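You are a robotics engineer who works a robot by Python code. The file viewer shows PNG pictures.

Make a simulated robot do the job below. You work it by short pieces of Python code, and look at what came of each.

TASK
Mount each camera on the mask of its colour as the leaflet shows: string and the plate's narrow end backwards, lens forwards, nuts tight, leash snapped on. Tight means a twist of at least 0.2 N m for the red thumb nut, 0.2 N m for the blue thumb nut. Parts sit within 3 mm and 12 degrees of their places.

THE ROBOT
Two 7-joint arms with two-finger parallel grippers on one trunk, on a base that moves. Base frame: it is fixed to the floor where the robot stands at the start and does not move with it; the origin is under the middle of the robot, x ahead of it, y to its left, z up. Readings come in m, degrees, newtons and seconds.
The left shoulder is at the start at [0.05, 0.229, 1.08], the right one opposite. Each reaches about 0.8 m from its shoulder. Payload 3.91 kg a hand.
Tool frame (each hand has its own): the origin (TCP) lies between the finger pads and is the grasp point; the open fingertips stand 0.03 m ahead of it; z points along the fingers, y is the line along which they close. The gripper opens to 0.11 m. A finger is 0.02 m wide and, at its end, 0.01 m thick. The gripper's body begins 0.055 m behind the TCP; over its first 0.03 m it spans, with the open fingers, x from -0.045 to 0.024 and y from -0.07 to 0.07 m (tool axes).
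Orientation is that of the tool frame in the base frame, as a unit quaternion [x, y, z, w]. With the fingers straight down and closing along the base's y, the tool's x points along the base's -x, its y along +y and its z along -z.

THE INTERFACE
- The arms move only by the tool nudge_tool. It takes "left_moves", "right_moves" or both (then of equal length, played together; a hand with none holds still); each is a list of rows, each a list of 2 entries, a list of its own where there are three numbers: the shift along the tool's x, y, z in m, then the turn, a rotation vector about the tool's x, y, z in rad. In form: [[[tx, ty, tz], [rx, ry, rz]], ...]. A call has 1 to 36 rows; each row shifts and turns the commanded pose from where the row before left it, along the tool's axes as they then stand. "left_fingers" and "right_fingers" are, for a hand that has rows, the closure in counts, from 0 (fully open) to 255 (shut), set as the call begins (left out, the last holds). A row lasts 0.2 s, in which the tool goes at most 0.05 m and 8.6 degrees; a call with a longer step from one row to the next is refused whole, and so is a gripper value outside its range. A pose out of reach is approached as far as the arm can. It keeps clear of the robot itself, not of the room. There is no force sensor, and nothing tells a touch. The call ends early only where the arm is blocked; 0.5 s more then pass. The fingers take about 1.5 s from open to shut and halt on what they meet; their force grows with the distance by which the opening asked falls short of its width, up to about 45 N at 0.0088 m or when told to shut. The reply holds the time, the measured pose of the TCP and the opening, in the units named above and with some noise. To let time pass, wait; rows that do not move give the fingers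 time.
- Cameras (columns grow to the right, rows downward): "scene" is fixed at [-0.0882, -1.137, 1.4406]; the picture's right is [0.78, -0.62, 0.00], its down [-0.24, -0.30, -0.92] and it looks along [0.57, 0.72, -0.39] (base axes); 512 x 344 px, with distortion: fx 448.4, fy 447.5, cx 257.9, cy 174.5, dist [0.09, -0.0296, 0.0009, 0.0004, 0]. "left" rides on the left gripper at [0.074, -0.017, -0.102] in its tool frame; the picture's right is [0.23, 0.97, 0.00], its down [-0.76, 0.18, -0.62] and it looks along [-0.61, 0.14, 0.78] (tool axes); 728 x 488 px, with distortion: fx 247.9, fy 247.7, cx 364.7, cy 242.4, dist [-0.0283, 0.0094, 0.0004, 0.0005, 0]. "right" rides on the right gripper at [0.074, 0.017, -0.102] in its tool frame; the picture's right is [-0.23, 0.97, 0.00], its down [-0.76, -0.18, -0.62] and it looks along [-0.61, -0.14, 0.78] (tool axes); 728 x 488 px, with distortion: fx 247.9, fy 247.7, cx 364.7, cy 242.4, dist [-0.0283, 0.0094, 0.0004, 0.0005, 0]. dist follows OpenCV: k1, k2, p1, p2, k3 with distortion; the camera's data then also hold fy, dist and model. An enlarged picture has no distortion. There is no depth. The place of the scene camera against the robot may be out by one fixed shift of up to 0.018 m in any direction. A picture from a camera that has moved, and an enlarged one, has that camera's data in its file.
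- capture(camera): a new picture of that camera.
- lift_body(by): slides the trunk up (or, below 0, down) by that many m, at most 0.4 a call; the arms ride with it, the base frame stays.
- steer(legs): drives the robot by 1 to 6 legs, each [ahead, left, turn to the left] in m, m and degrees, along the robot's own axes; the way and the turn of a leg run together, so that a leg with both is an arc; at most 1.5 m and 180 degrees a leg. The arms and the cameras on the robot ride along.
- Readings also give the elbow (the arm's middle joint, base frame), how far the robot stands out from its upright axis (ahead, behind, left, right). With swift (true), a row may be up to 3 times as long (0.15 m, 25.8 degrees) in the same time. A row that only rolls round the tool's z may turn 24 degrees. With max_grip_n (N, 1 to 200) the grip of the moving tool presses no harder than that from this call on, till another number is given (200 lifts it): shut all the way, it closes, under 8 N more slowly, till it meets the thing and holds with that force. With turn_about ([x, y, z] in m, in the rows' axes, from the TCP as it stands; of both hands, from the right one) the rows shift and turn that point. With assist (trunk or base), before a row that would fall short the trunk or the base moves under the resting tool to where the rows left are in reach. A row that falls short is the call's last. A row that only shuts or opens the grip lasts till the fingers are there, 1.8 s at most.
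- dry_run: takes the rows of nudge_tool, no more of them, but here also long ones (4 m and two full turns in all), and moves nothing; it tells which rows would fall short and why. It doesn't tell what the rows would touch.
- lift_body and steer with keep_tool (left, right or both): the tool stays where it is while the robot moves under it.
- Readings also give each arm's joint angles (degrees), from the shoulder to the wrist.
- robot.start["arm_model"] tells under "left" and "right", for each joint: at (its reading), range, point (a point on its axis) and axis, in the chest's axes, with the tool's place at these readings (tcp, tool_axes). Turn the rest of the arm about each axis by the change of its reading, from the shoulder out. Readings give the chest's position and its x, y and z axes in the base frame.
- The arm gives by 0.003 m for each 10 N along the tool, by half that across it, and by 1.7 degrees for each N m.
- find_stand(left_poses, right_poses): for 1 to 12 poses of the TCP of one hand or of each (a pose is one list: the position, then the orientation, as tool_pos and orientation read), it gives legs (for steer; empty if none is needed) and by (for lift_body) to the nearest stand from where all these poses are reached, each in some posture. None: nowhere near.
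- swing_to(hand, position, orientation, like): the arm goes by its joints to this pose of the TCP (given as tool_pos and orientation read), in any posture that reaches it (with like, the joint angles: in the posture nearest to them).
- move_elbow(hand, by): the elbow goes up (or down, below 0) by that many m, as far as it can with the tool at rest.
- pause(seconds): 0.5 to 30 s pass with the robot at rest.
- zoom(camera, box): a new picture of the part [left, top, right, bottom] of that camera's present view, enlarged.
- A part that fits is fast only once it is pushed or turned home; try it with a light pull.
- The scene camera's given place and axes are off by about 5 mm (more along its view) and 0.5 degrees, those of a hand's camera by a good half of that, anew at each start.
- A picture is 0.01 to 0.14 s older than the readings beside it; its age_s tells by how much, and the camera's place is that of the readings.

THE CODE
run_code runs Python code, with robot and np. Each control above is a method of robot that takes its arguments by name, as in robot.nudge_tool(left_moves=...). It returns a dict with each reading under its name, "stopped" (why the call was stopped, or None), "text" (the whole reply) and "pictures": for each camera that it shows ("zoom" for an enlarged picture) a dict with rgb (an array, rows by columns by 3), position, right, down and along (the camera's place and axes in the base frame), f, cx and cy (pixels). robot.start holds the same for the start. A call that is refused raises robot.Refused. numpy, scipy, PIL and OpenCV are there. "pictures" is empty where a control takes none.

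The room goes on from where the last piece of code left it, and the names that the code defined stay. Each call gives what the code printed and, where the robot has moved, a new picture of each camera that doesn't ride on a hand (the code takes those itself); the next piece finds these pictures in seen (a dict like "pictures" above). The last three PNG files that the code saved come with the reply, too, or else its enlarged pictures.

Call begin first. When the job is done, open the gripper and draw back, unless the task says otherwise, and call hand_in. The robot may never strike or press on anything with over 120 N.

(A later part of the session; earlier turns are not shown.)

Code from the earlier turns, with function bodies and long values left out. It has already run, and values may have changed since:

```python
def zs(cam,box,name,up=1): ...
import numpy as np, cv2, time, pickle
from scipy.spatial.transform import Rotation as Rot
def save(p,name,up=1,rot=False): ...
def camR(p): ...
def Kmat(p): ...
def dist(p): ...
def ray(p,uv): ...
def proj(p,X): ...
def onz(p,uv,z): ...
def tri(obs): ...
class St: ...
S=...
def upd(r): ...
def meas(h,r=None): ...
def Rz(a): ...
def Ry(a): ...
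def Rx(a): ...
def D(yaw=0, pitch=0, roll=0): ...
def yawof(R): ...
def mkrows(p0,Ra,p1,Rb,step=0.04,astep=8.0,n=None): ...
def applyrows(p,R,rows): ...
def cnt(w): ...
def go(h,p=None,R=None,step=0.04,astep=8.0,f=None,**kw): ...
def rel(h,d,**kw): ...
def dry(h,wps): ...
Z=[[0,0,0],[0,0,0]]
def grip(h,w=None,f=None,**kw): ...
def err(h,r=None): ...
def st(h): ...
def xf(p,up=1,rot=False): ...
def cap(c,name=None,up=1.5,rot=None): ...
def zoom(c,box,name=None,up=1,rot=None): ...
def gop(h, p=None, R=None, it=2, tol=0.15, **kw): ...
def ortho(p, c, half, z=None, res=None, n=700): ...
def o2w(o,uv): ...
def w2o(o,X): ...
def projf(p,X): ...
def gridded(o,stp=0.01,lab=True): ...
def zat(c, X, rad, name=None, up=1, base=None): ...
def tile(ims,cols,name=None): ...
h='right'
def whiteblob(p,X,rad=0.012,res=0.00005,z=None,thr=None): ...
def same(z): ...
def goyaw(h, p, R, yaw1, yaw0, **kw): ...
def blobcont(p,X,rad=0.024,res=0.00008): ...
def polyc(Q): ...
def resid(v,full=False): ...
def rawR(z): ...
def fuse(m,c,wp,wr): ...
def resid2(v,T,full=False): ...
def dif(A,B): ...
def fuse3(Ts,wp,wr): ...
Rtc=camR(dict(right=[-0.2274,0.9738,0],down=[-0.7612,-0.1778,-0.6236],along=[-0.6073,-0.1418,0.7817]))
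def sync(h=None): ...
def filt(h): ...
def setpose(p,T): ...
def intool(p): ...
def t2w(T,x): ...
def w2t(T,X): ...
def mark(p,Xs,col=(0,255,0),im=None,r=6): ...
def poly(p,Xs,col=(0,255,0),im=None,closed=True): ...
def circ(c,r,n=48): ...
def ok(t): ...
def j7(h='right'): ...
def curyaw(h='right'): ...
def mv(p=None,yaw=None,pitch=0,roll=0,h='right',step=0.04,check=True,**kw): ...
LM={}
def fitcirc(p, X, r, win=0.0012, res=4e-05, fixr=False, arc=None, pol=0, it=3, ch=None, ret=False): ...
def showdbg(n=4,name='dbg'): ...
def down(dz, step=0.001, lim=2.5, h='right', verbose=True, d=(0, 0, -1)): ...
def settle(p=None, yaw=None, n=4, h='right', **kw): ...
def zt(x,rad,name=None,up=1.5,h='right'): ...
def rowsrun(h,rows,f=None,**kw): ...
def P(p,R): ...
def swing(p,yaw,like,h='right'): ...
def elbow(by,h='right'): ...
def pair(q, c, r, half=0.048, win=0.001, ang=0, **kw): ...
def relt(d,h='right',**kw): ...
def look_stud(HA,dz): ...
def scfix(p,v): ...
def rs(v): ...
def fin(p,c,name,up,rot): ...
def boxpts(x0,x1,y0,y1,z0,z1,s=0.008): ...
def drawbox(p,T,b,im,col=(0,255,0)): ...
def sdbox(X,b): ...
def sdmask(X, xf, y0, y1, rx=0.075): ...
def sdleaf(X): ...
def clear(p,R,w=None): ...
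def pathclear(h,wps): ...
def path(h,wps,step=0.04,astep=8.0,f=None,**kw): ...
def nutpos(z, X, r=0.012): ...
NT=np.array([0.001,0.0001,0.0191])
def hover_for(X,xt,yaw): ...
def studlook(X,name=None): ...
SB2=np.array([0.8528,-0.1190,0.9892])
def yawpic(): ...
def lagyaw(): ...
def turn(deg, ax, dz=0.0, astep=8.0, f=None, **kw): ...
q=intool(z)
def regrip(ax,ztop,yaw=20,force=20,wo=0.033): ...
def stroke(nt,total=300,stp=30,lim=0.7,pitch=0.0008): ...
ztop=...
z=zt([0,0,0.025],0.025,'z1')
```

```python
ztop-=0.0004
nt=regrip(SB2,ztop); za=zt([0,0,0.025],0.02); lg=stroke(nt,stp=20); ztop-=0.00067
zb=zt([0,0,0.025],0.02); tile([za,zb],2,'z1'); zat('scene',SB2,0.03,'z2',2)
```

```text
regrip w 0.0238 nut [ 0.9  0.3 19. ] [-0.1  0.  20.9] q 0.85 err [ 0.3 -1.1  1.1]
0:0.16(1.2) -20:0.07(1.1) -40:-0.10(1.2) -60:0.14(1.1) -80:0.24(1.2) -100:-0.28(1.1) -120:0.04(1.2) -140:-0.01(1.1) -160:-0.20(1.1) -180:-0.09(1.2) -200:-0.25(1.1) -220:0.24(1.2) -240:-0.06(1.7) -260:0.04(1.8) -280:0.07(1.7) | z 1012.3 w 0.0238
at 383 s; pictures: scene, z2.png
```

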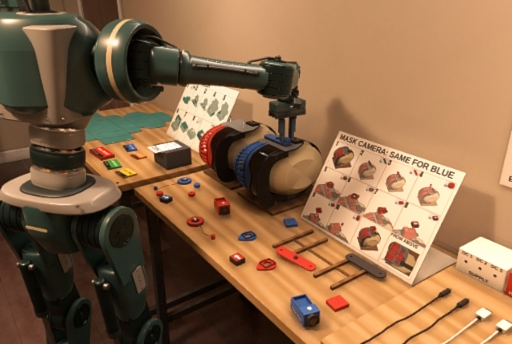

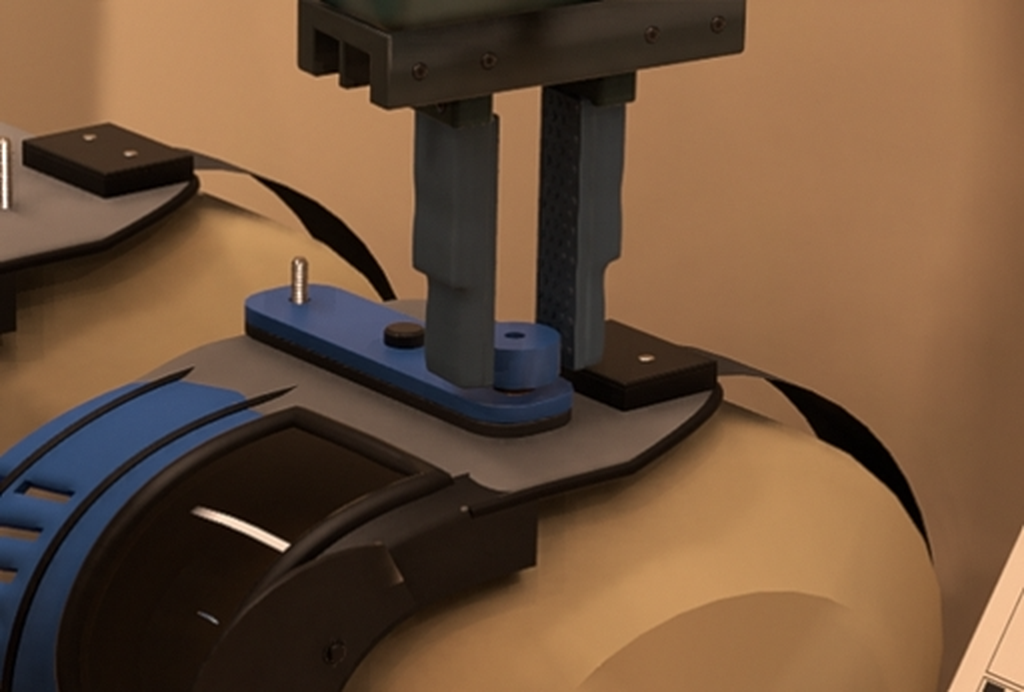

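```python
ztop+=0.0008
nt=regrip(SB2,ztop); za=zt([0,0,0.025],0.02,up=1); lg=stroke(nt,stp=15,lim=0.55)
zb=zt([0,0,0.025],0.02,up=1); tile([za,zb],2,'z1'); zat('scene',SB2,0.03,'z2',2)
```

```text
regrip w 0.024 nut [ 1.5  0.5 19. ] [-0.1  0.  21.9] q 0.74 err [0.6 0.7 2.3]
5:0.12(2.2) -10:0.16(2.3) -25:0.18(2.2) -40:0.03(2.2) -55:0.30(2.3) -70:-0.21(2.5) -85:-0.05(1.3) -100:0.08(1.4) -115:0.04(2.0) -130:0.02(2.0) -145:0.01(2.0) -160:0.01(2.0) -175:0.06(2.9) -190:0.16(3.1) -205:0.19(2.7) -220:0.18(2.7) -235:0.29(2.1) -250:0.36(2.1) -265:0.31(1.4) -280:0.38(1.5) | z 1012.2 w 0.0227
at 405 s; pictures: scene, z1.png, z2.png
```

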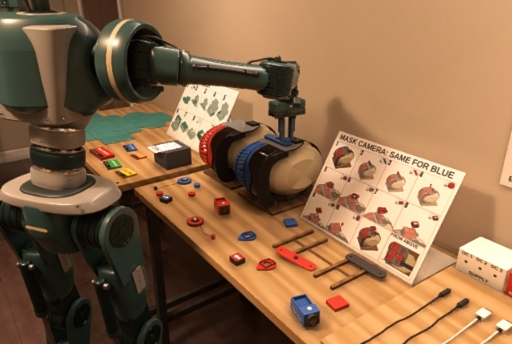

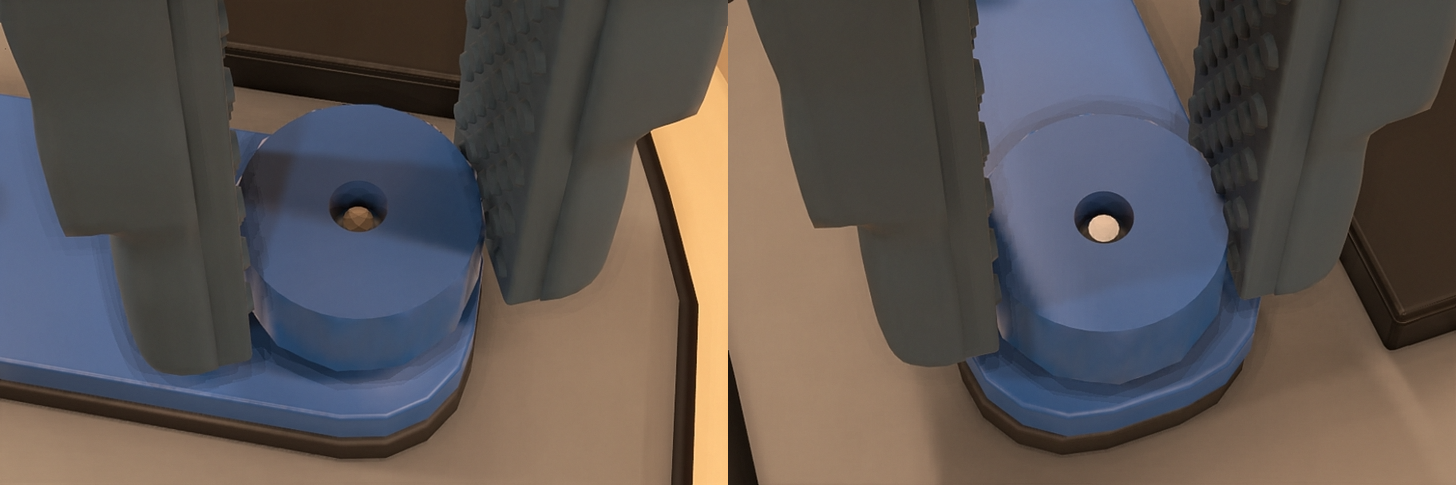

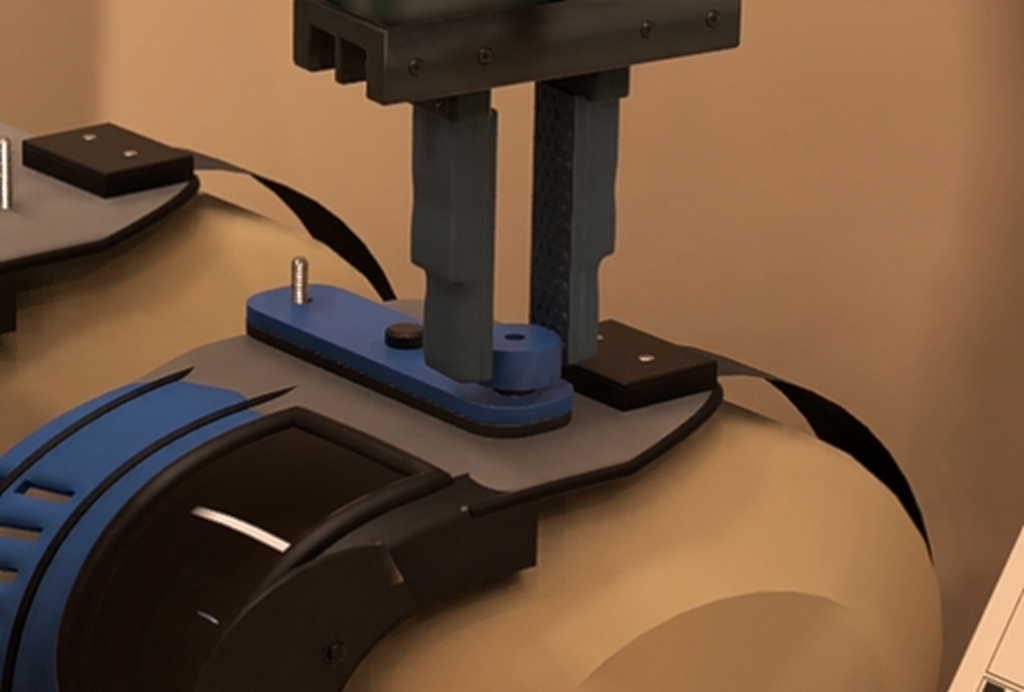

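```python
def regrip(ax,ztop,yaw=20,force=20,wo=0.033):
    grip(h,wo,max_grip_n=force); S.free=False
    y0=curyaw(); n=int(np.ceil(abs(yaw-y0)/22))
    rel(h,[0,0,0.002]); S.free=True; S.n[h]=2
    go(h,[ax[0],ax[1],ztop+0.019+0.003],D(y0))
    if n>0: rowsrun(h,[[[0,0,0],[0,0,float(-np.radians(yaw-y0)/n)]]]*n)
    S.yaw=yaw
    for dz in (0.005,0.002,0.004,0.0015,0): go(h,[ax[0],ax[1],ztop+0.019+dz],D(yaw))
    S.free=False
    w=grip(h,0.0,max_grip_n=force); rowsrun(h,[Z])
    q=intool(zt([0,0,0.025],0.025)); a=fitcirc(q,[0,0,0.019],0.012,win=0.002); o=q['position']; Xs=o+(a[0]-o)*0.012/a[1]
    print('regrip w',w,'nut',(a[0]*1000).round(1),(Xs*1000).round(1),'q %.2f'%a[2],'err',err(h)[0].round(1))
    return a[0]*0.3+Xs*0.7
def nutstrip(nt):
    q=intool(zt([0,0,0.025],0.02,up=1)); a=np.radians(np.linspace(-75,75,600)); zz=np.linspace(-0.001,0.014,90)
    X=np.stack([nt[0]+0.012*np.cos(a)[None]+0*zz[:,None],nt[1]+0.012*np.sin(a)[None]+0*zz[:,None],nt[2]+zz[:,None]+0*a[None]],-1)
    uv=projf(q,X.reshape(-1,3)).reshape(90,600,2).astype(np.float32)
    return cv2.remap(q['rgb'],uv[...,0],uv[...,1],cv2.INTER_CUBIC)
ztop=0.9908
nt=regrip(SB2,ztop,force=200)
base=[]; 
ims=[nutstrip(nt)]; out=[lagyaw()]
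for i in range(10):
    turn(4,nt); lg=lagyaw(); out.append(lg); ims.append(nutstrip(nt))
    if lg>1.1: break
print(np.round(out,2),S.last['right_width'],err(h)); tile(ims,1,'z1')
```

```text
regrip w 0.0234 nut [-0.9  0.1 19. ] [-1.   0.  19.2] q 0.72 err [-0.8 -0.3  0.1]
[0.1  0.11 0.53 0.57 0.35 0.37 0.49 0.51 0.51 0.1  0.55] 0.0234 (array([-0.0015, -0.1332,  1.275 ]), array([-0.1128,  0.0199,  0.5436]))
at 421 s; pictures: scene, z1.png
```

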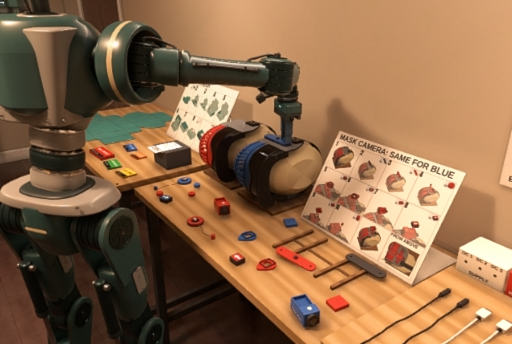

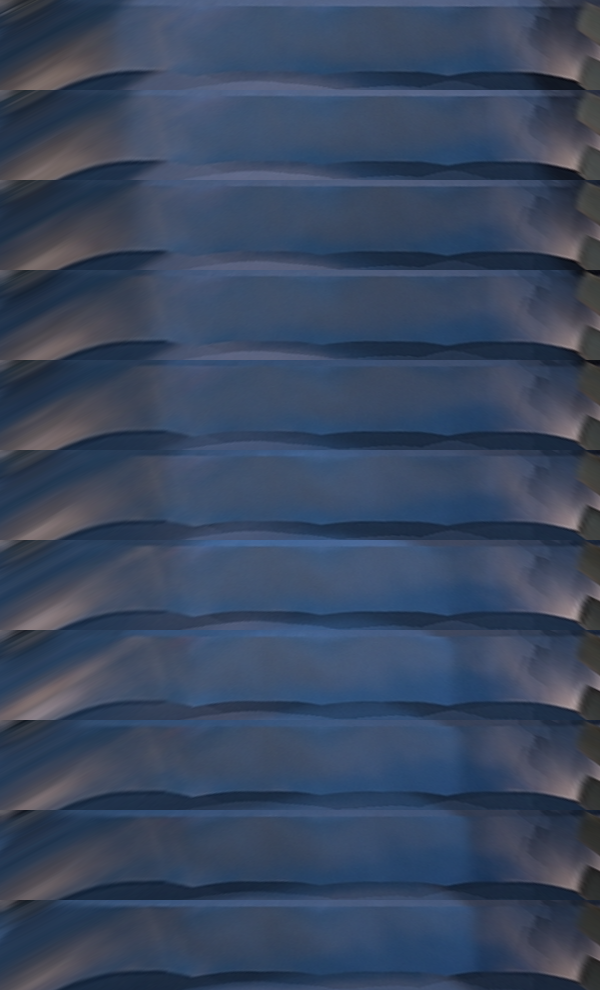

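```python
ims=[nutstrip(nt)]; out=[]
for i in range(10):
    turn(6,nt); lg=lagyaw(); out.append(lg); ims.append(nutstrip(nt))
    if len(out)>=3 and np.mean(out[-3:])>0.8: break
print(np.round(out,2),S.last['right_width'],err(h),S.yaw); tile(ims,1,'z1')
```

```text
[0.25 0.45 0.46 0.17 0.45 0.2  0.38 0.6  0.4  0.41] 0.0234 (array([-1.0025,  0.7337, -0.225 ]), array([0.0737, 0.0878, 0.3844])) -80
at 431 s; pictures: scene, z1.png
```

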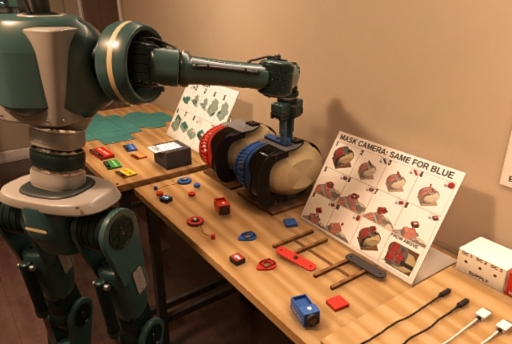

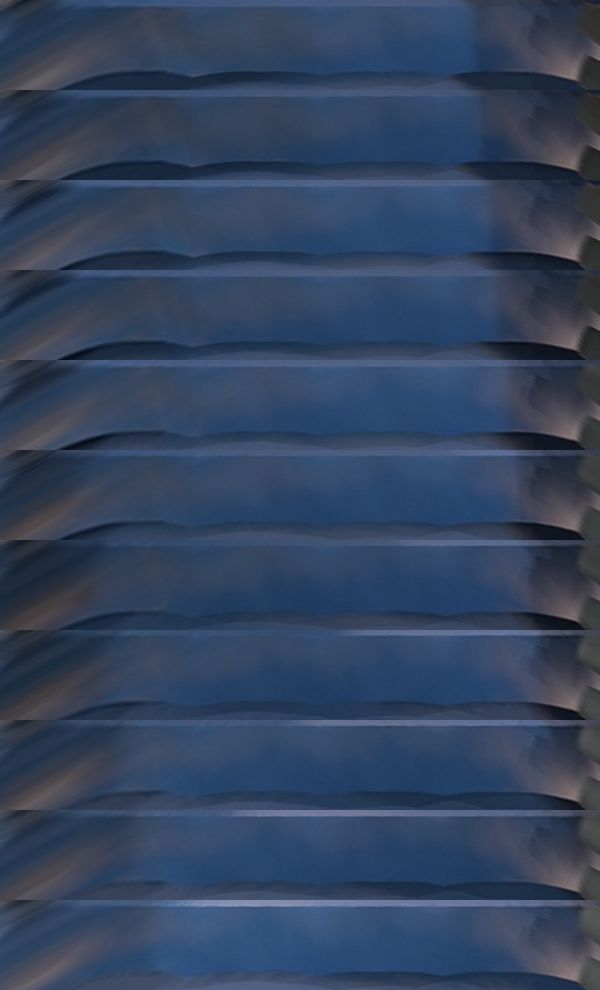

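```python
def nutdepth(z,nt=(0,0,0.019)):
    q=intool(z); a=fitcirc(q,nt,0.012,win=0.002); o=q['position']; Xs=o+(a[0]-o)*0.012/a[1]
    b=fitcirc(q,Xs,0.00288,win=0.0004,fixr=True)
    dirn=(b[0]-o)/(b[0]-o)[2]
    best=None
    for d0 in (0.001,0.002,0.003,0.004):
        g=b[0]-dirn*d0*[1,1,0]
        s=fitcirc(q,g,0.00148,win=0.0005,fixr=True,pol=-1)
        if best is None or s[2]>best[2]: best=s; im=S.dbg[-1]
    S.dbg[-1]=im
    off=(best[0]-b[0])[:2]; d=-off@dirn[:2]/(dirn[:2]@dirn[:2])
    print('nut top',(Xs*1000).round(2),'stud depth %.2f mm'%(d*1000),'q %.2f'%best[2]); return d
zc=zt([0,0,0.025],0.02,up=1)
D_=[]
for z in (za,zb,zc): nutdepth(z,(0,0,0.02)); D_.append(S.dbg[-1])
tile(D_,3,'z1')
grip(h,0.033); out=[]
for i in range(12):
    turn(3 if i<6 else -3,nt); out.append(lagyaw())
print(np.round(out,2),np.mean(out[:6]),np.mean(out[6:]))
```

```text
nut top [-0.15  0.03 21.88] stud depth 2.63 mm q 0.92
nut top [-6.16 -1.41 30.59] stud depth 2.54 mm q 0.88
nut top [-1.02  0.02 19.3 ] stud depth 2.05 mm q 1.00
[-0.2  -0.01 -0.04  0.19  0.04 -0.03 -0.2  -0.15 -0.32 -0.2  -0.21 -0.29] -0.00881762259033461 -0.22589516947857016
at 445 s; pictures: scene, z1.png
```

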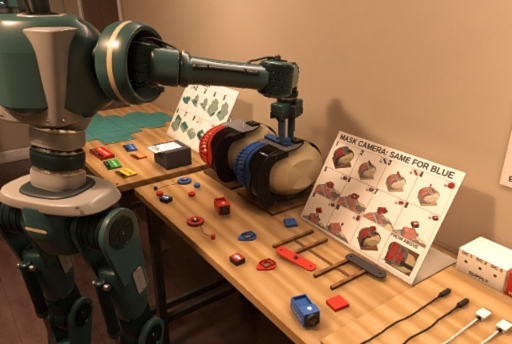

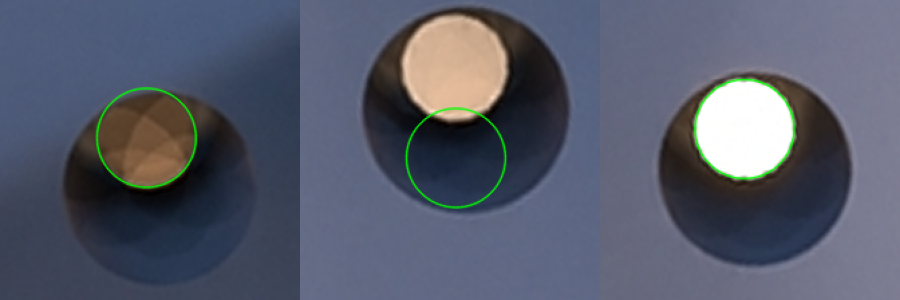

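```python
def nutdepth(z,nt=(0,0,0.019),verbose=True):
    q=intool(z); o=q['position']
    b=fitcirc(q,nt,0.00288,win=0.0015,arc=(95,265)); b=fitcirc(q,b[0],0.00288,win=0.0003,fixr=True,arc=(50,310))
    dirn=(b[0]-o)/(b[0]-o)[2]; best=None
    for d0 in (0.0015,0.002,0.0025):
        s=fitcirc(q,b[0]-dirn*d0*[1,1,0],0.00146,win=0.0004,fixr=True,pol=-1)
        if best is None or s[2]>best[2]: best=s; im=S.dbg[-1]
    S.dbg[-1]=im
    off=(best[0]-b[0])[:2]; d=-off@dirn[:2]/(dirn[:2]@dirn[:2])
    if verbose: print('hole',(b[0]*1000).round(2),'stud depth %.2f mm'%(d*1000),'q %.2f %.2f'%(b[2],best[2]))
    return d
for z,g in ((za,[-0.00015,0,0.0219]),(zb,[-0.0003,0,0.022]),(zc,[-0.001,0,0.0193])): nutdepth(z,g)
grip(h,0.0,max_grip_n=200); rowsrun(h,[Z]); 
for k in range(3):
    out=[]
    for i in range(10):
        turn(4,nt); out.append(lagyaw())
    print(S.yaw,np.round(out,2),'mean %.2f'%np.mean(out[1:]),S.last['right_width']); nutdepth(zt([0,0,0.025],0.02,up=1),nt)
    if np.mean(out[1:])>0.6: break
tile([nutstrip(nt),S.dbg[-1]],2,'z1')
```

```text
hole [-0.16  0.06 21.9 ] stud depth 2.60 mm q 1.00 1.00
hole [ 1.28  0.16 22.  ] stud depth 1.11 mm q 0.95 1.00
hole [-1.01  0.03 19.3 ] stud depth 2.04 mm q 1.00 1.00
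-120 [0.66 0.26 0.19 0.25 0.39 0.33 0.12 0.38 0.03 0.05] mean 0.22 0.0229
hole [-1.24  0.01 19.14] stud depth 2.02 mm q 1.00 1.00
-160 [-0.11 -0.08  0.23  0.48  0.67  1.11  1.07  0.84  0.47  0.36] mean 0.57 0.0238
hole [-1.67  0.04 19.14] stud depth 1.98 mm q 1.00 1.00
-200 [ 0.5  -0.02  0.27  0.06 -0.11  0.33  1.09  1.06  0.87  0.65] mean 0.47 0.0238
hole [-1.81  0.07 19.14] stud depth 1.98 mm q 1.00 1.00
at 465 s; pictures: scene, z1.png
```

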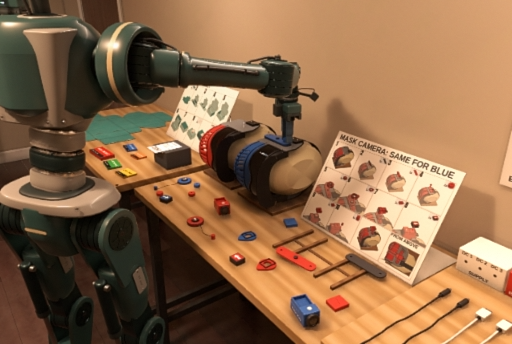

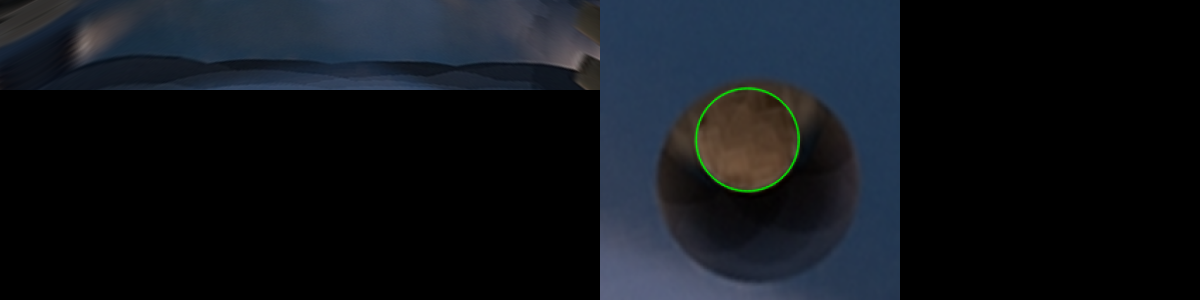

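```python
grip(h,0.034); rel(h,[0,0,0.05],step=0.02); S.free=True; S.n[h]=2
mv([0.80,-0.05,1.10],-90); mv([0.66,0.17,1.10],0)
N2=np.array([0.6840,0.176,0.775])
grip(h,0.036); mv([0.67,0.176,0.92],0); settle([0.68,0.176,0.85],0); st(h)
z=zat(h,N2,0.025,'z1',1.5); A,B=nutpos(z,N2); showdbg(1); cap(h,'z2')
```

```text
right p [0.6795 0.1761 0.8492] yaw 0.1 w 0.0355 err mm [-0.5  0.1 -0.8] deg [ 0.   -0.11  0.11] q [66.1, 17.8, -94.9, 68.1, -107.6, 70.6, -95.9]
nut [683.94 175.87 775.  ] by size [683.99 175.85 774.87] q 0.85
at 482 s; pictures: scene, z1.png, dbg.png, z2.png
```

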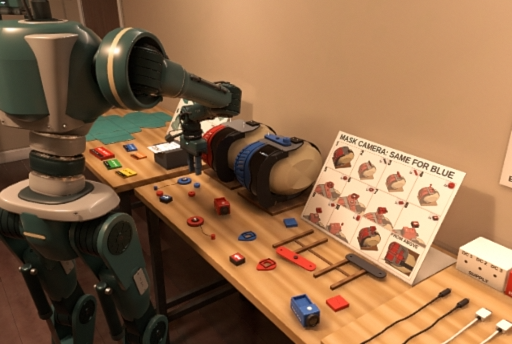

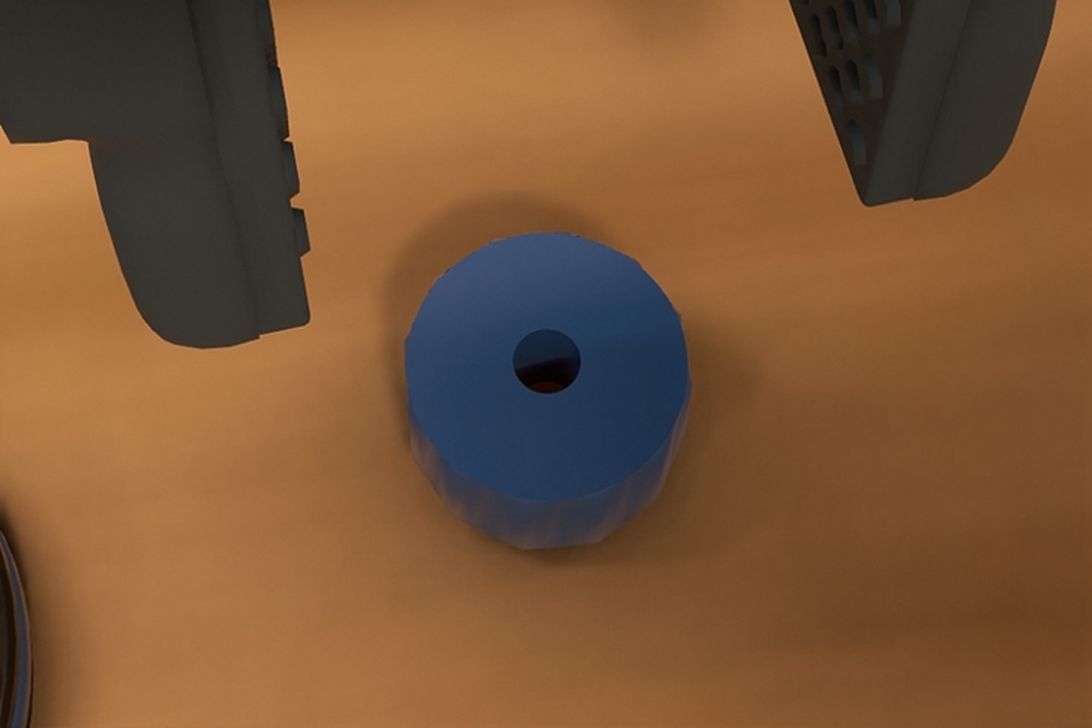

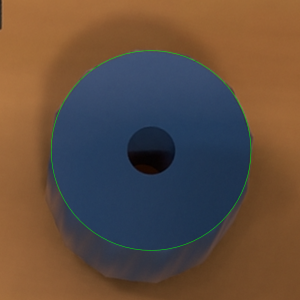

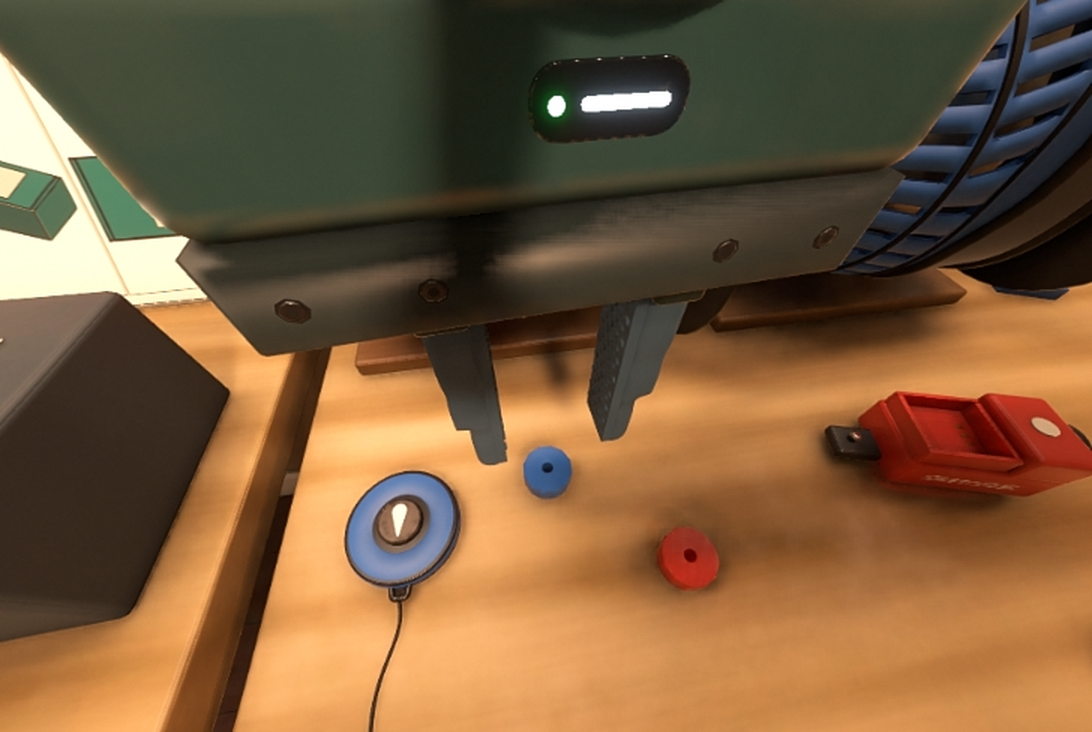

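```python
def picknut(X,yaw=0,back=(-0.005,0,0.03)):
    mv([X[0],X[1],0.84],yaw); 
    lag=down(0.046,step=0.004 if False else 0.00383,lim=2.5,verbose=True)
    assert lag<2.5 and np.linalg.norm(err(h)[0])<3.5
    print(grip(h,0.0,max_grip_n=20)); rowsrun(h,[Z,Z]); st(h)
    rel(h,back,step=0.01); S.free=True
    z=zt([0,0,0.02],0.025,'z1'); q=intool(z); return nutpos(q,[0,0,0.019])[1]
print(S.last['right_elbow'])
NT=picknut([0.6839,0.1759])
mv([0.66,0.176,0.86]); mv([0.66,0.176,1.08]); mv([0.84,-0.02,1.08],20)
settle(hover_for(LM['b1'],[0.022,0,0.038],20),20,n=6); st(h)
W=[studlook(LM['b1'],'z2')]
for d in ([0.002,0,0],[-0.002,0.002,0],[0,-0.002,0]):
    rel(h,d); W.append(studlook(LM['b1']))
print(np.mean(W,0),np.std(W,0))
```

```text
[0.6301, -0.1001, 1.1453]
z:lag 836.1:0.6 832.3:1.0 828.4:0.2 824.6:0.2 820.8:1.8 816.9:1.0 813.1:0.6 809.3:-0.9 805.4:-0.1 801.6:0.4 797.8:1.6 794.0:0.5 | err [ 0.4 -0.3  0.5] [ 0.  -0.1  0.1]
0.0228
right p [0.6841 0.1758 0.7946] yaw 0.1 w 0.0224 err mm [ 0.   -0.15  0.64] deg [ 0.  -0.1  0.1] q [61.0, 13.2, -96.0, 56.5, -108.3, 64.6, -101.2]
nut [ 0.57  0.08 19.  ] by size [ 0.32  0.02 19.43] q 0.72
right p [ 0.8798 -0.0157  1.0257] yaw 19.9 w 0.0224 err mm [ 0.63  0.18 -1.5 ] deg [ 0.09  0.13 -0.08] q [81.7, 42.4, -85.1, 59.6, -94.9, 86.2, -152.9]
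stud in tool [22.82  0.44 37.62] r 2.00 q 0.88 world [ 0.8579 -0.023   0.9892] by cmd [ 0.8576 -0.0233  0.9896]
stud in tool [24.18  1.17 37.15] r 1.47 q 0.97 world [ 0.8584 -0.0228  0.9892] by cmd [ 0.8581 -0.0229  0.9898]
stud in tool [22.96 -1.31 37.99] r 1.46 q 0.97 world [ 0.8587 -0.0237  0.9892] by cmd [ 0.8583 -0.023   0.9889]
stud in tool [21.86  0.96 37.54] r 1.47 q 0.96 world [ 0.8581 -0.0231  0.9892] by cmd [ 0.8585 -0.0226  0.9892]
[ 0.8581 -0.023   0.9894] [0.0003 0.0002 0.0003]
at 502 s; pictures: scene, z1.png, z2.png
```

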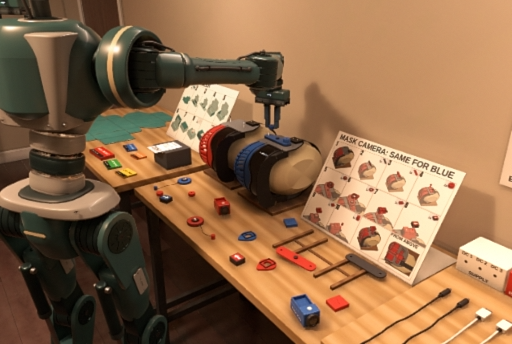

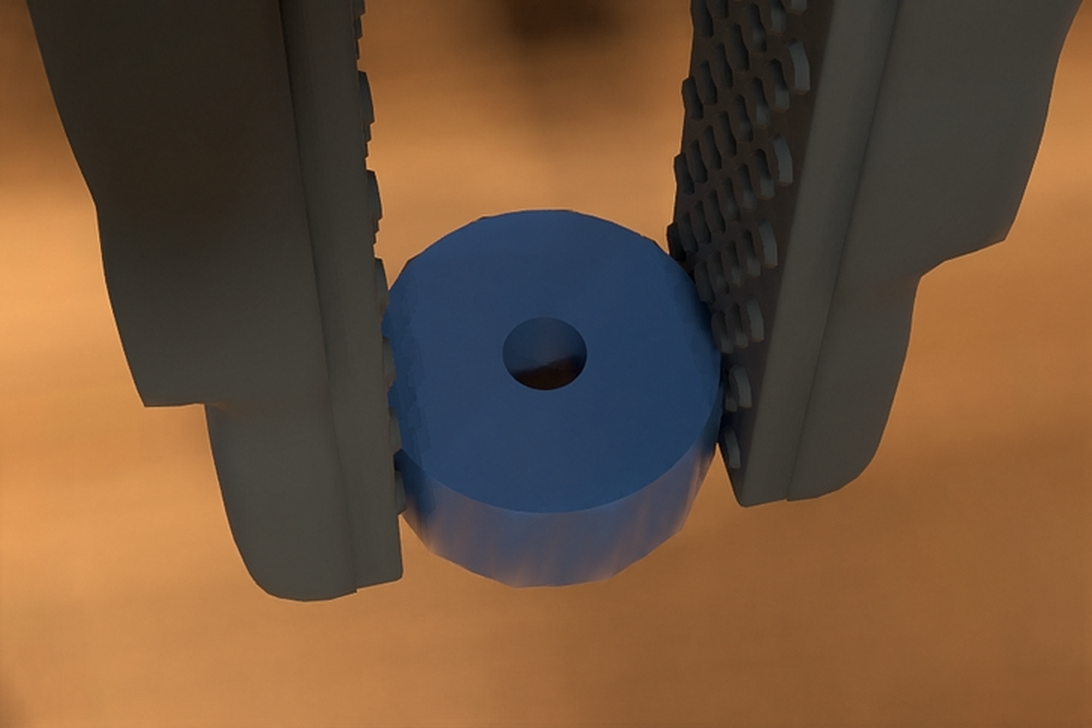

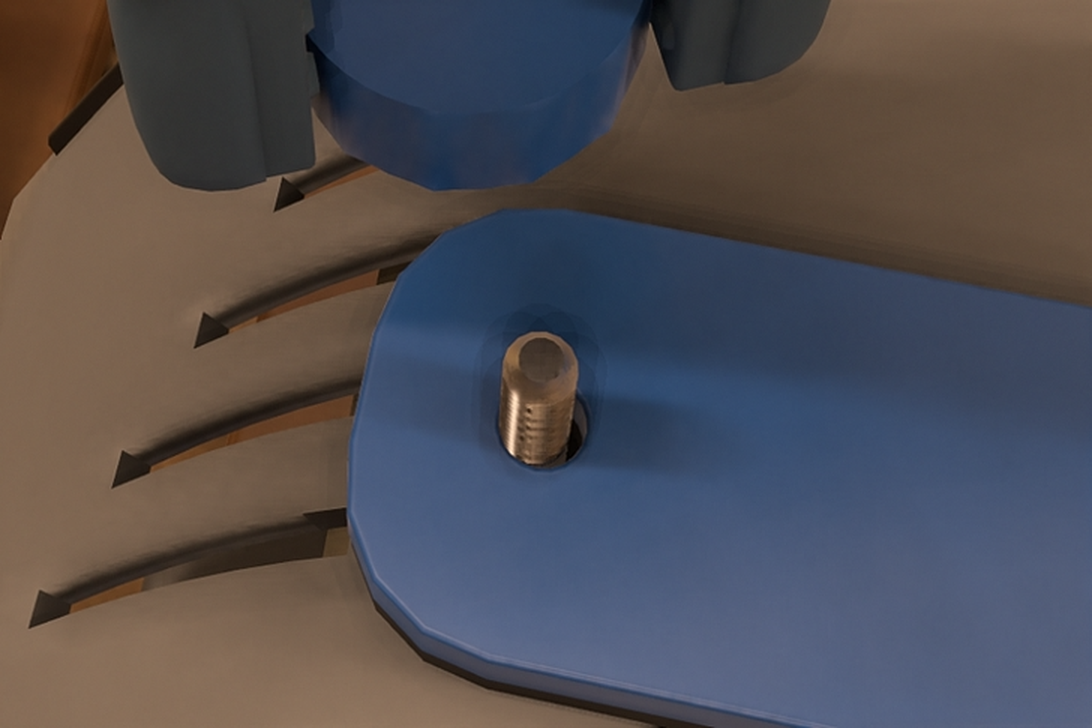

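```python
SB1=np.array([0.8583,-0.0230,0.9892]); S.free=False
mv(hover_for(SB1,[NT[0],NT[1],0.0365],20),20,step=0.01)
lag=down(0.018,step=0.001,lim=2.0); zc_=meas(h)[0][2]; print(zc_)
assert zc_<1.0165
rel(h,[0,0,0.0005]); lg=stroke(NT,pitch=0.0004)
ztop=0.9948-0.00067
for k in range(3):
    nt=regrip(SB1,ztop); lg=stroke(nt); ztop-=0.00067
    if lg>0.7: break
z=zt([0,0,0.025],0.02,'z1'); nutdepth(z,nt); zat('scene',SB1,0.03,'z2',2)
```

```text
z:lag 1024.7:-0.7 1023.7:-0.7 1022.7:-0.4 1021.7:0.4 1020.7:-0.0 1019.7:0.7 1018.7:0.8 1017.7:0.1 1016.7:-0.6 1015.7:0.6 1014.7:1.6 1013.7:2.6 | err [0.1 0.2 2.6] [0.09 0.13 0.04]
1.0163
-10:-0.11(2.0) -40:-0.38(2.0) -70:-0.36(2.0) -100:-0.23(1.9) -130:0.11(1.3) -160:0.08(1.3) -190:0.02(1.2) -220:-0.11(1.2) -250:-0.07(1.3) -280:0.09(1.2) | z 1015.1 w 0.0226
regrip w 0.024 nut [-0.1  0.1 19. ] [-0.6  0.  19.9] q 0.84 err [-0.5 -0.   0.2]
-10:-0.26(0.2) -40:-0.37(0.2) -70:-0.20(0.2) -100:-0.32(-0.1) -130:-0.31(-0.1) -160:-0.32(-0.1) -190:-0.27(0.2) -220:-0.29(0.2) -250:-0.47(0.2) -280:-0.41(0.1) | z 1012.6 w 0.0239
regrip w 0.0237 nut [ 0.3  0.1 19. ] [ 0.2  0.  19.1] q 0.79 err [-0.1  0.4 -1.3]
-10:0.21(-1.3) -40:-0.00(-0.3) -70:0.05(-0.2) -100:0.06(-0.2) -130:-0.08(-0.1) -160:-0.01(-0.1) -190:0.02(-0.2) -220:0.10(-0.1) -250:0.05(-0.0) -280:0.04(-0.1) | z 1011.6 w 0.0239
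regrip w 0.0227 nut [ 0.9  0.2 19. ] [ 0.2  0.  20.2] q 0.69 err [ 0.4 -0.2  1.2]
-10:-0.11(1.1) -40:-0.13(1.2) -70:-0.12(1.2) -100:0.01(1.1) -130:-0.02(1.2) -160:0.05(1.2) -190:0.09(1.2) -220:-0.03(1.3) -250:0.00(1.3) -280:-0.12(1.2) | z 1012.5 w 0.0227
hole [ 0.35  0.1  19.81] stud depth 2.47 mm q 1.00 1.00
at 582 s; pictures: scene, z1.png, z2.png
```

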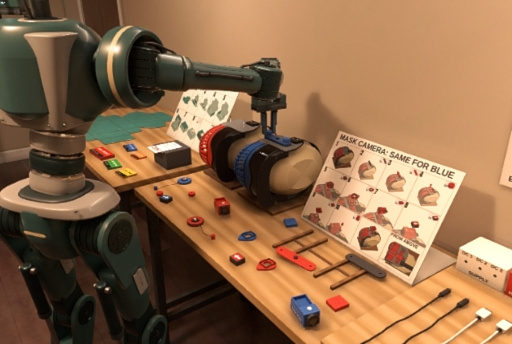

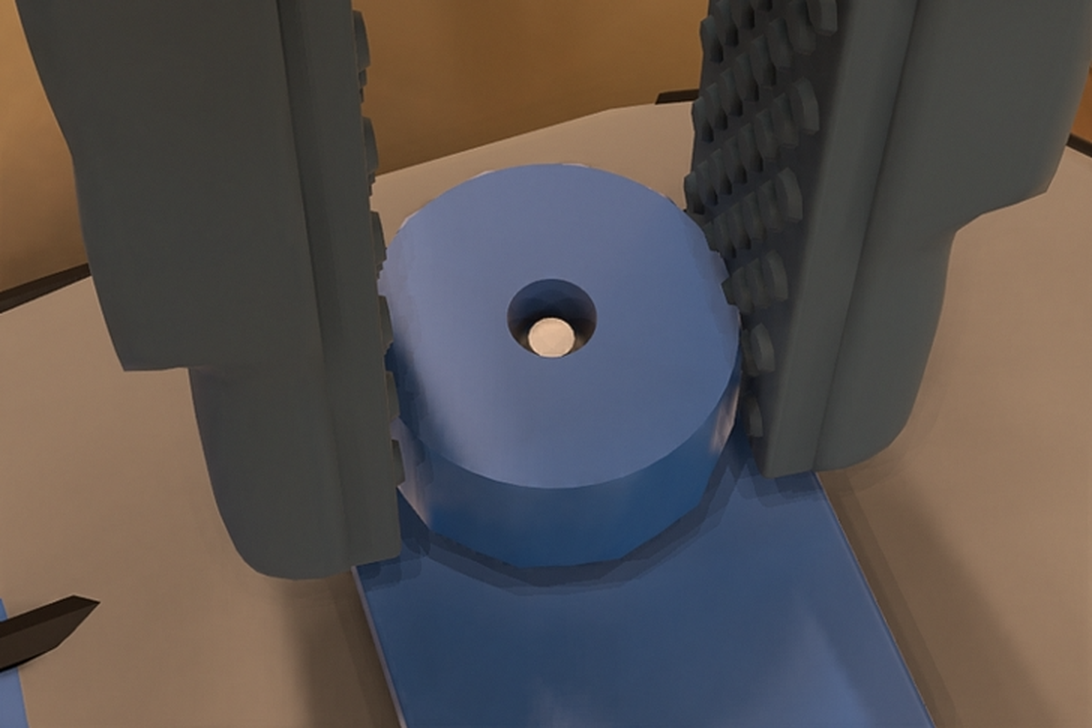

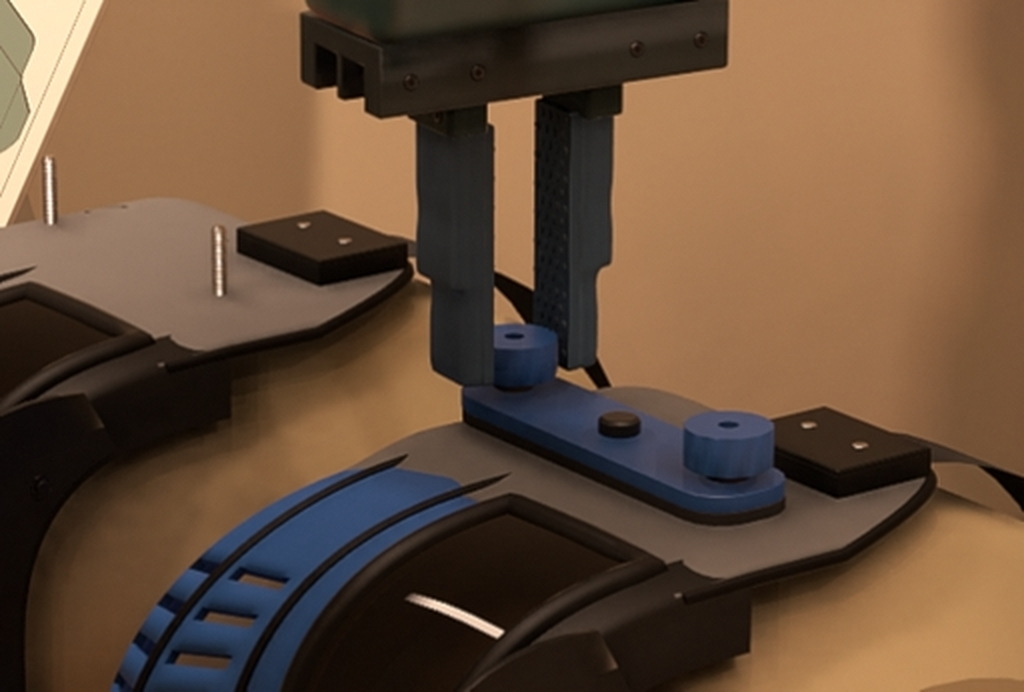

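```python
def tighten(ax,ztop,maxdeg=300,lim=0.8):
    nt=regrip(ax,ztop,force=200); out=[]; done=False
    print('start depth %.2f'%(1000*nutdepth(zt([0,0,0.025],0.02,up=1),nt,False)))
    for k in range(int(maxdeg/30)):
        o=[]
        for i in range(6):
            turn(5,nt); o.append(lagyaw()); out.append(o[-1])
            if len(out)>1 and min(out[-2:])>lim: done=True; break
        d=nutdepth(zt([0,0,0.025],0.02,up=1),nt,False)
        print('%.0f'%S.yaw,np.round(o,2),'mean %.2f w %.4f depth %.2f'%(np.mean(o),S.last['right_width'],d*1000),err(h)[0].round(1))
        if done: break
    return done
print(tighten(SB1,0.9915))
```

```text
regrip w 0.0235 nut [-0.7  0.  19. ] [-0.8  0.  19.1] q 0.63 err [-0.1 -0.9 -0.3]
start depth 2.53
-10 [0.09 0.06 0.13 0.08 0.13 0.04] mean 0.09 w 0.0235 depth 2.46 [-0.1 -0.8 -0.4]
-40 [-0.07 -0.02 -0.11 -0.1  -0.06 -0.15] mean -0.09 w 0.0235 depth 2.35 [-0.9  0.  -0.5]
-70 [-0.05  0.05  0.04  0.08 -0.23  0.1 ] mean -0.00 w 0.0235 depth 2.32 [-1.  -0.  -0.6]
-100 [ 0.08 -0.01  0.09  0.01 -0.09  0.34] mean 0.07 w 0.0235 depth 2.26 [-0.9 -0.1 -0.6]
-130 [ 0.07  0.12  0.07  0.26 -0.04  0.05] mean 0.09 w 0.0235 depth 2.22 [-0.8 -0.  -0.6]
-160 [ 0.24 -0.06  0.37 -0.05 -0.04 -0.02] mean 0.07 w 0.0235 depth 2.18 [-1.6 -0.7  0.4]
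-190 [0.16 0.04 0.29 0.02 0.38 0.07] mean 0.16 w 0.0235 depth 2.14 [-1.4  0.3 -0.4]
-220 [0.42 0.09 0.44 0.14 0.44 0.22] mean 0.29 w 0.0235 depth 2.10 [-1.4  0.2 -0.5]
-250 [0.26 0.14 0.45 0.2  0.32 0.31] mean 0.28 w 0.0235 depth 2.07 [-0.2  0.4  0.5]
-280 [0.32 0.47 0.16 0.32 0.43 0.29] mean 0.33 w 0.0235 depth 2.03 [ 0.  -0.1 -0.8]
False
at 622 s; pictures: scene, 1529_zoom.png, 1543_zoom.png, 1557_zoom.png
```

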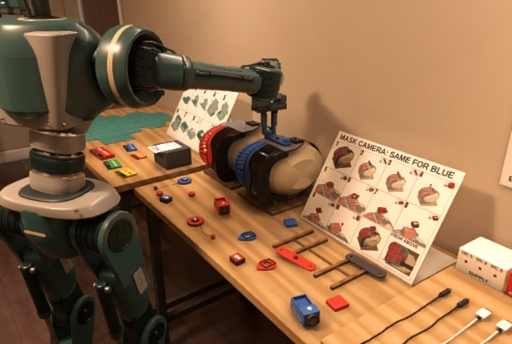

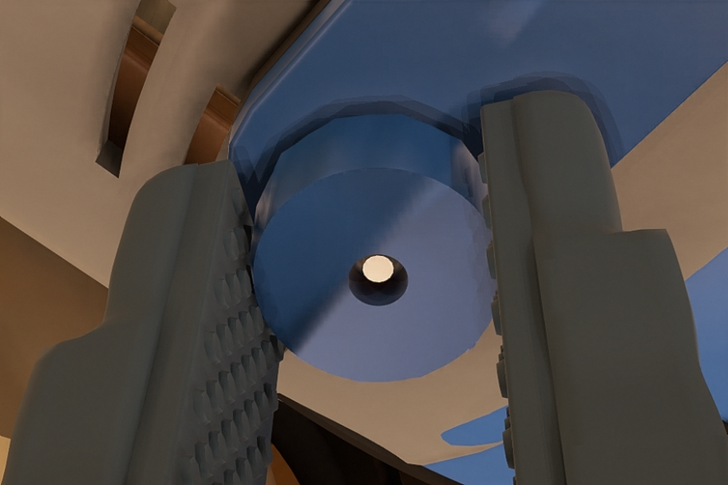

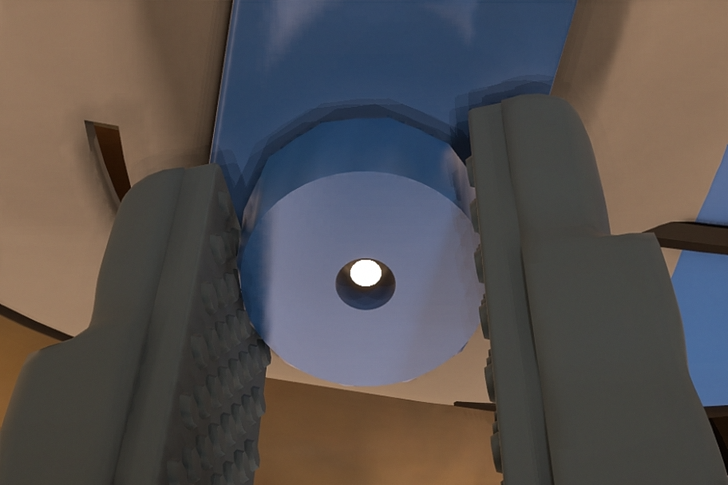

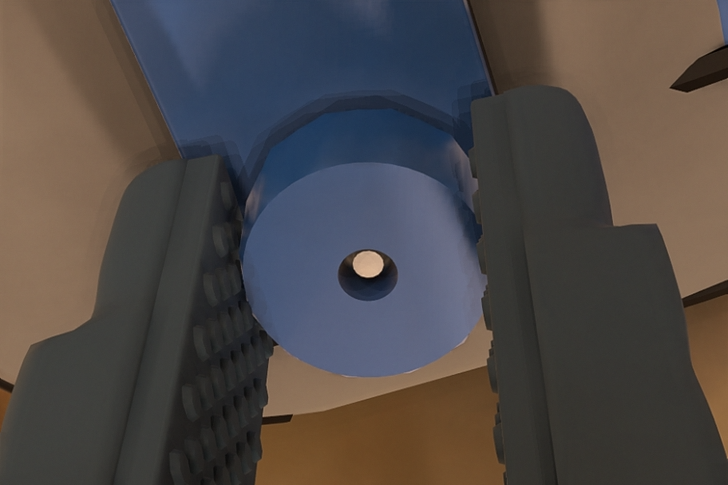

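```python
print(tighten(SB1,0.9912,maxdeg=150,lim=0.7))
save(np.zeros((8,8,3)),'z1.png')
```

```text
regrip w 0.0236 nut [-0.1  0.1 19. ] [-0.4  0.1 19.4] q 0.70 err [ 1.3 -0.9  0.6]
start depth 1.99
-10 [ 0.28 -0.08  0.51  0.37  0.32  0.51] mean 0.32 w 0.0217 depth 1.94 [ 1.4 -1.   0.6]
-40 [0.32 0.4  0.56 0.53 0.45 0.52] mean 0.46 w 0.0217 depth 1.93 [ 1.5 -0.9  0.6]
-70 [0.39 0.69 0.65 0.52 0.47 0.4 ] mean 0.52 w 0.0217 depth 1.92 [ 1.4 -0.9  0.6]
-80 [0.81 0.77] mean 0.79 w 0.0217 depth 1.90 [ 1.4 -1.   0.6]
True
at 641 s; pictures: scene, z1.png
```

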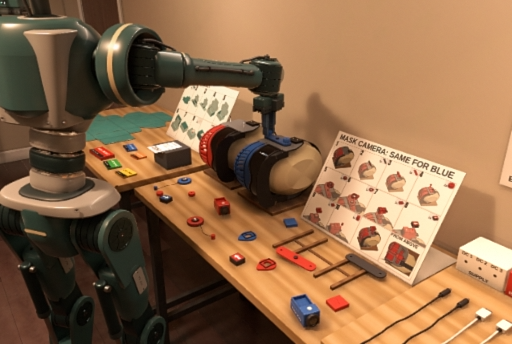

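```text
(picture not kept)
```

```python
turn(-0.8,[0,0]); grip(h,0.034); rel(h,[0,0,0.03],step=0.02); S.free=True; S.n[h]=2
mv([SB2[0],SB2[1],1.045],20); mv([SB2[0],SB2[1],1.014],20)
print(tighten(SB2,0.9912,maxdeg=90,lim=0.7))
save(np.zeros((8,8,3)),'z1.png')
```

```text
regrip w 0.0237 nut [-0.7 -0.  19. ] [-0.5  0.  18.7] q 0.72 err [-0.7 -0.  -0.2]
start depth 2.00
-10 [ 0.6  -0.    0.04 -0.41  0.49  1.15] mean 0.31 w 0.0226 depth 1.97 [-0.3  0.1  0.5]
-15 [0.84] mean 0.84 w 0.0231 depth 1.97 [0.1 0.  0.5]
True
at 656 s; pictures: scene, z1.png
```

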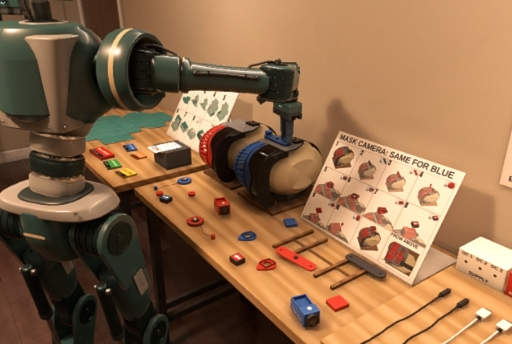

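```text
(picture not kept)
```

```python
turn(-1.0,[0,0]); grip(h,0.034); rel(h,[0,0,0.05],step=0.02); S.free=True; S.n[h]=2
grip(h,0.09); mv([0.845,-0.07,1.07],0); zat(h,[0.856,-0.071,0.976],0.055,'z1',1.5)
mv([0.64,0.22,1.10],0); settle([0.62,0.235,0.88],0); st(h)
e0=zat(h,[0.675,0.255,0.772],0.035,'e0',1.5)
e1=zat(h,[0.58,0.25,0.765],0.05,'e1',1.5)
```

```text
note: off by [2.8 1.7 2.3]
right p [0.6198 0.2361 0.8802] yaw -0.1 w 0.0899 err mm [-0.2  1.1  0.2] deg [-0.11 -0.   -0.11] q [66.1, 8.4, -92.5, 68.0, -110.1, 76.1, -87.2]
at 669 s; pictures: scene, z1.png, e0.png, e1.png
```

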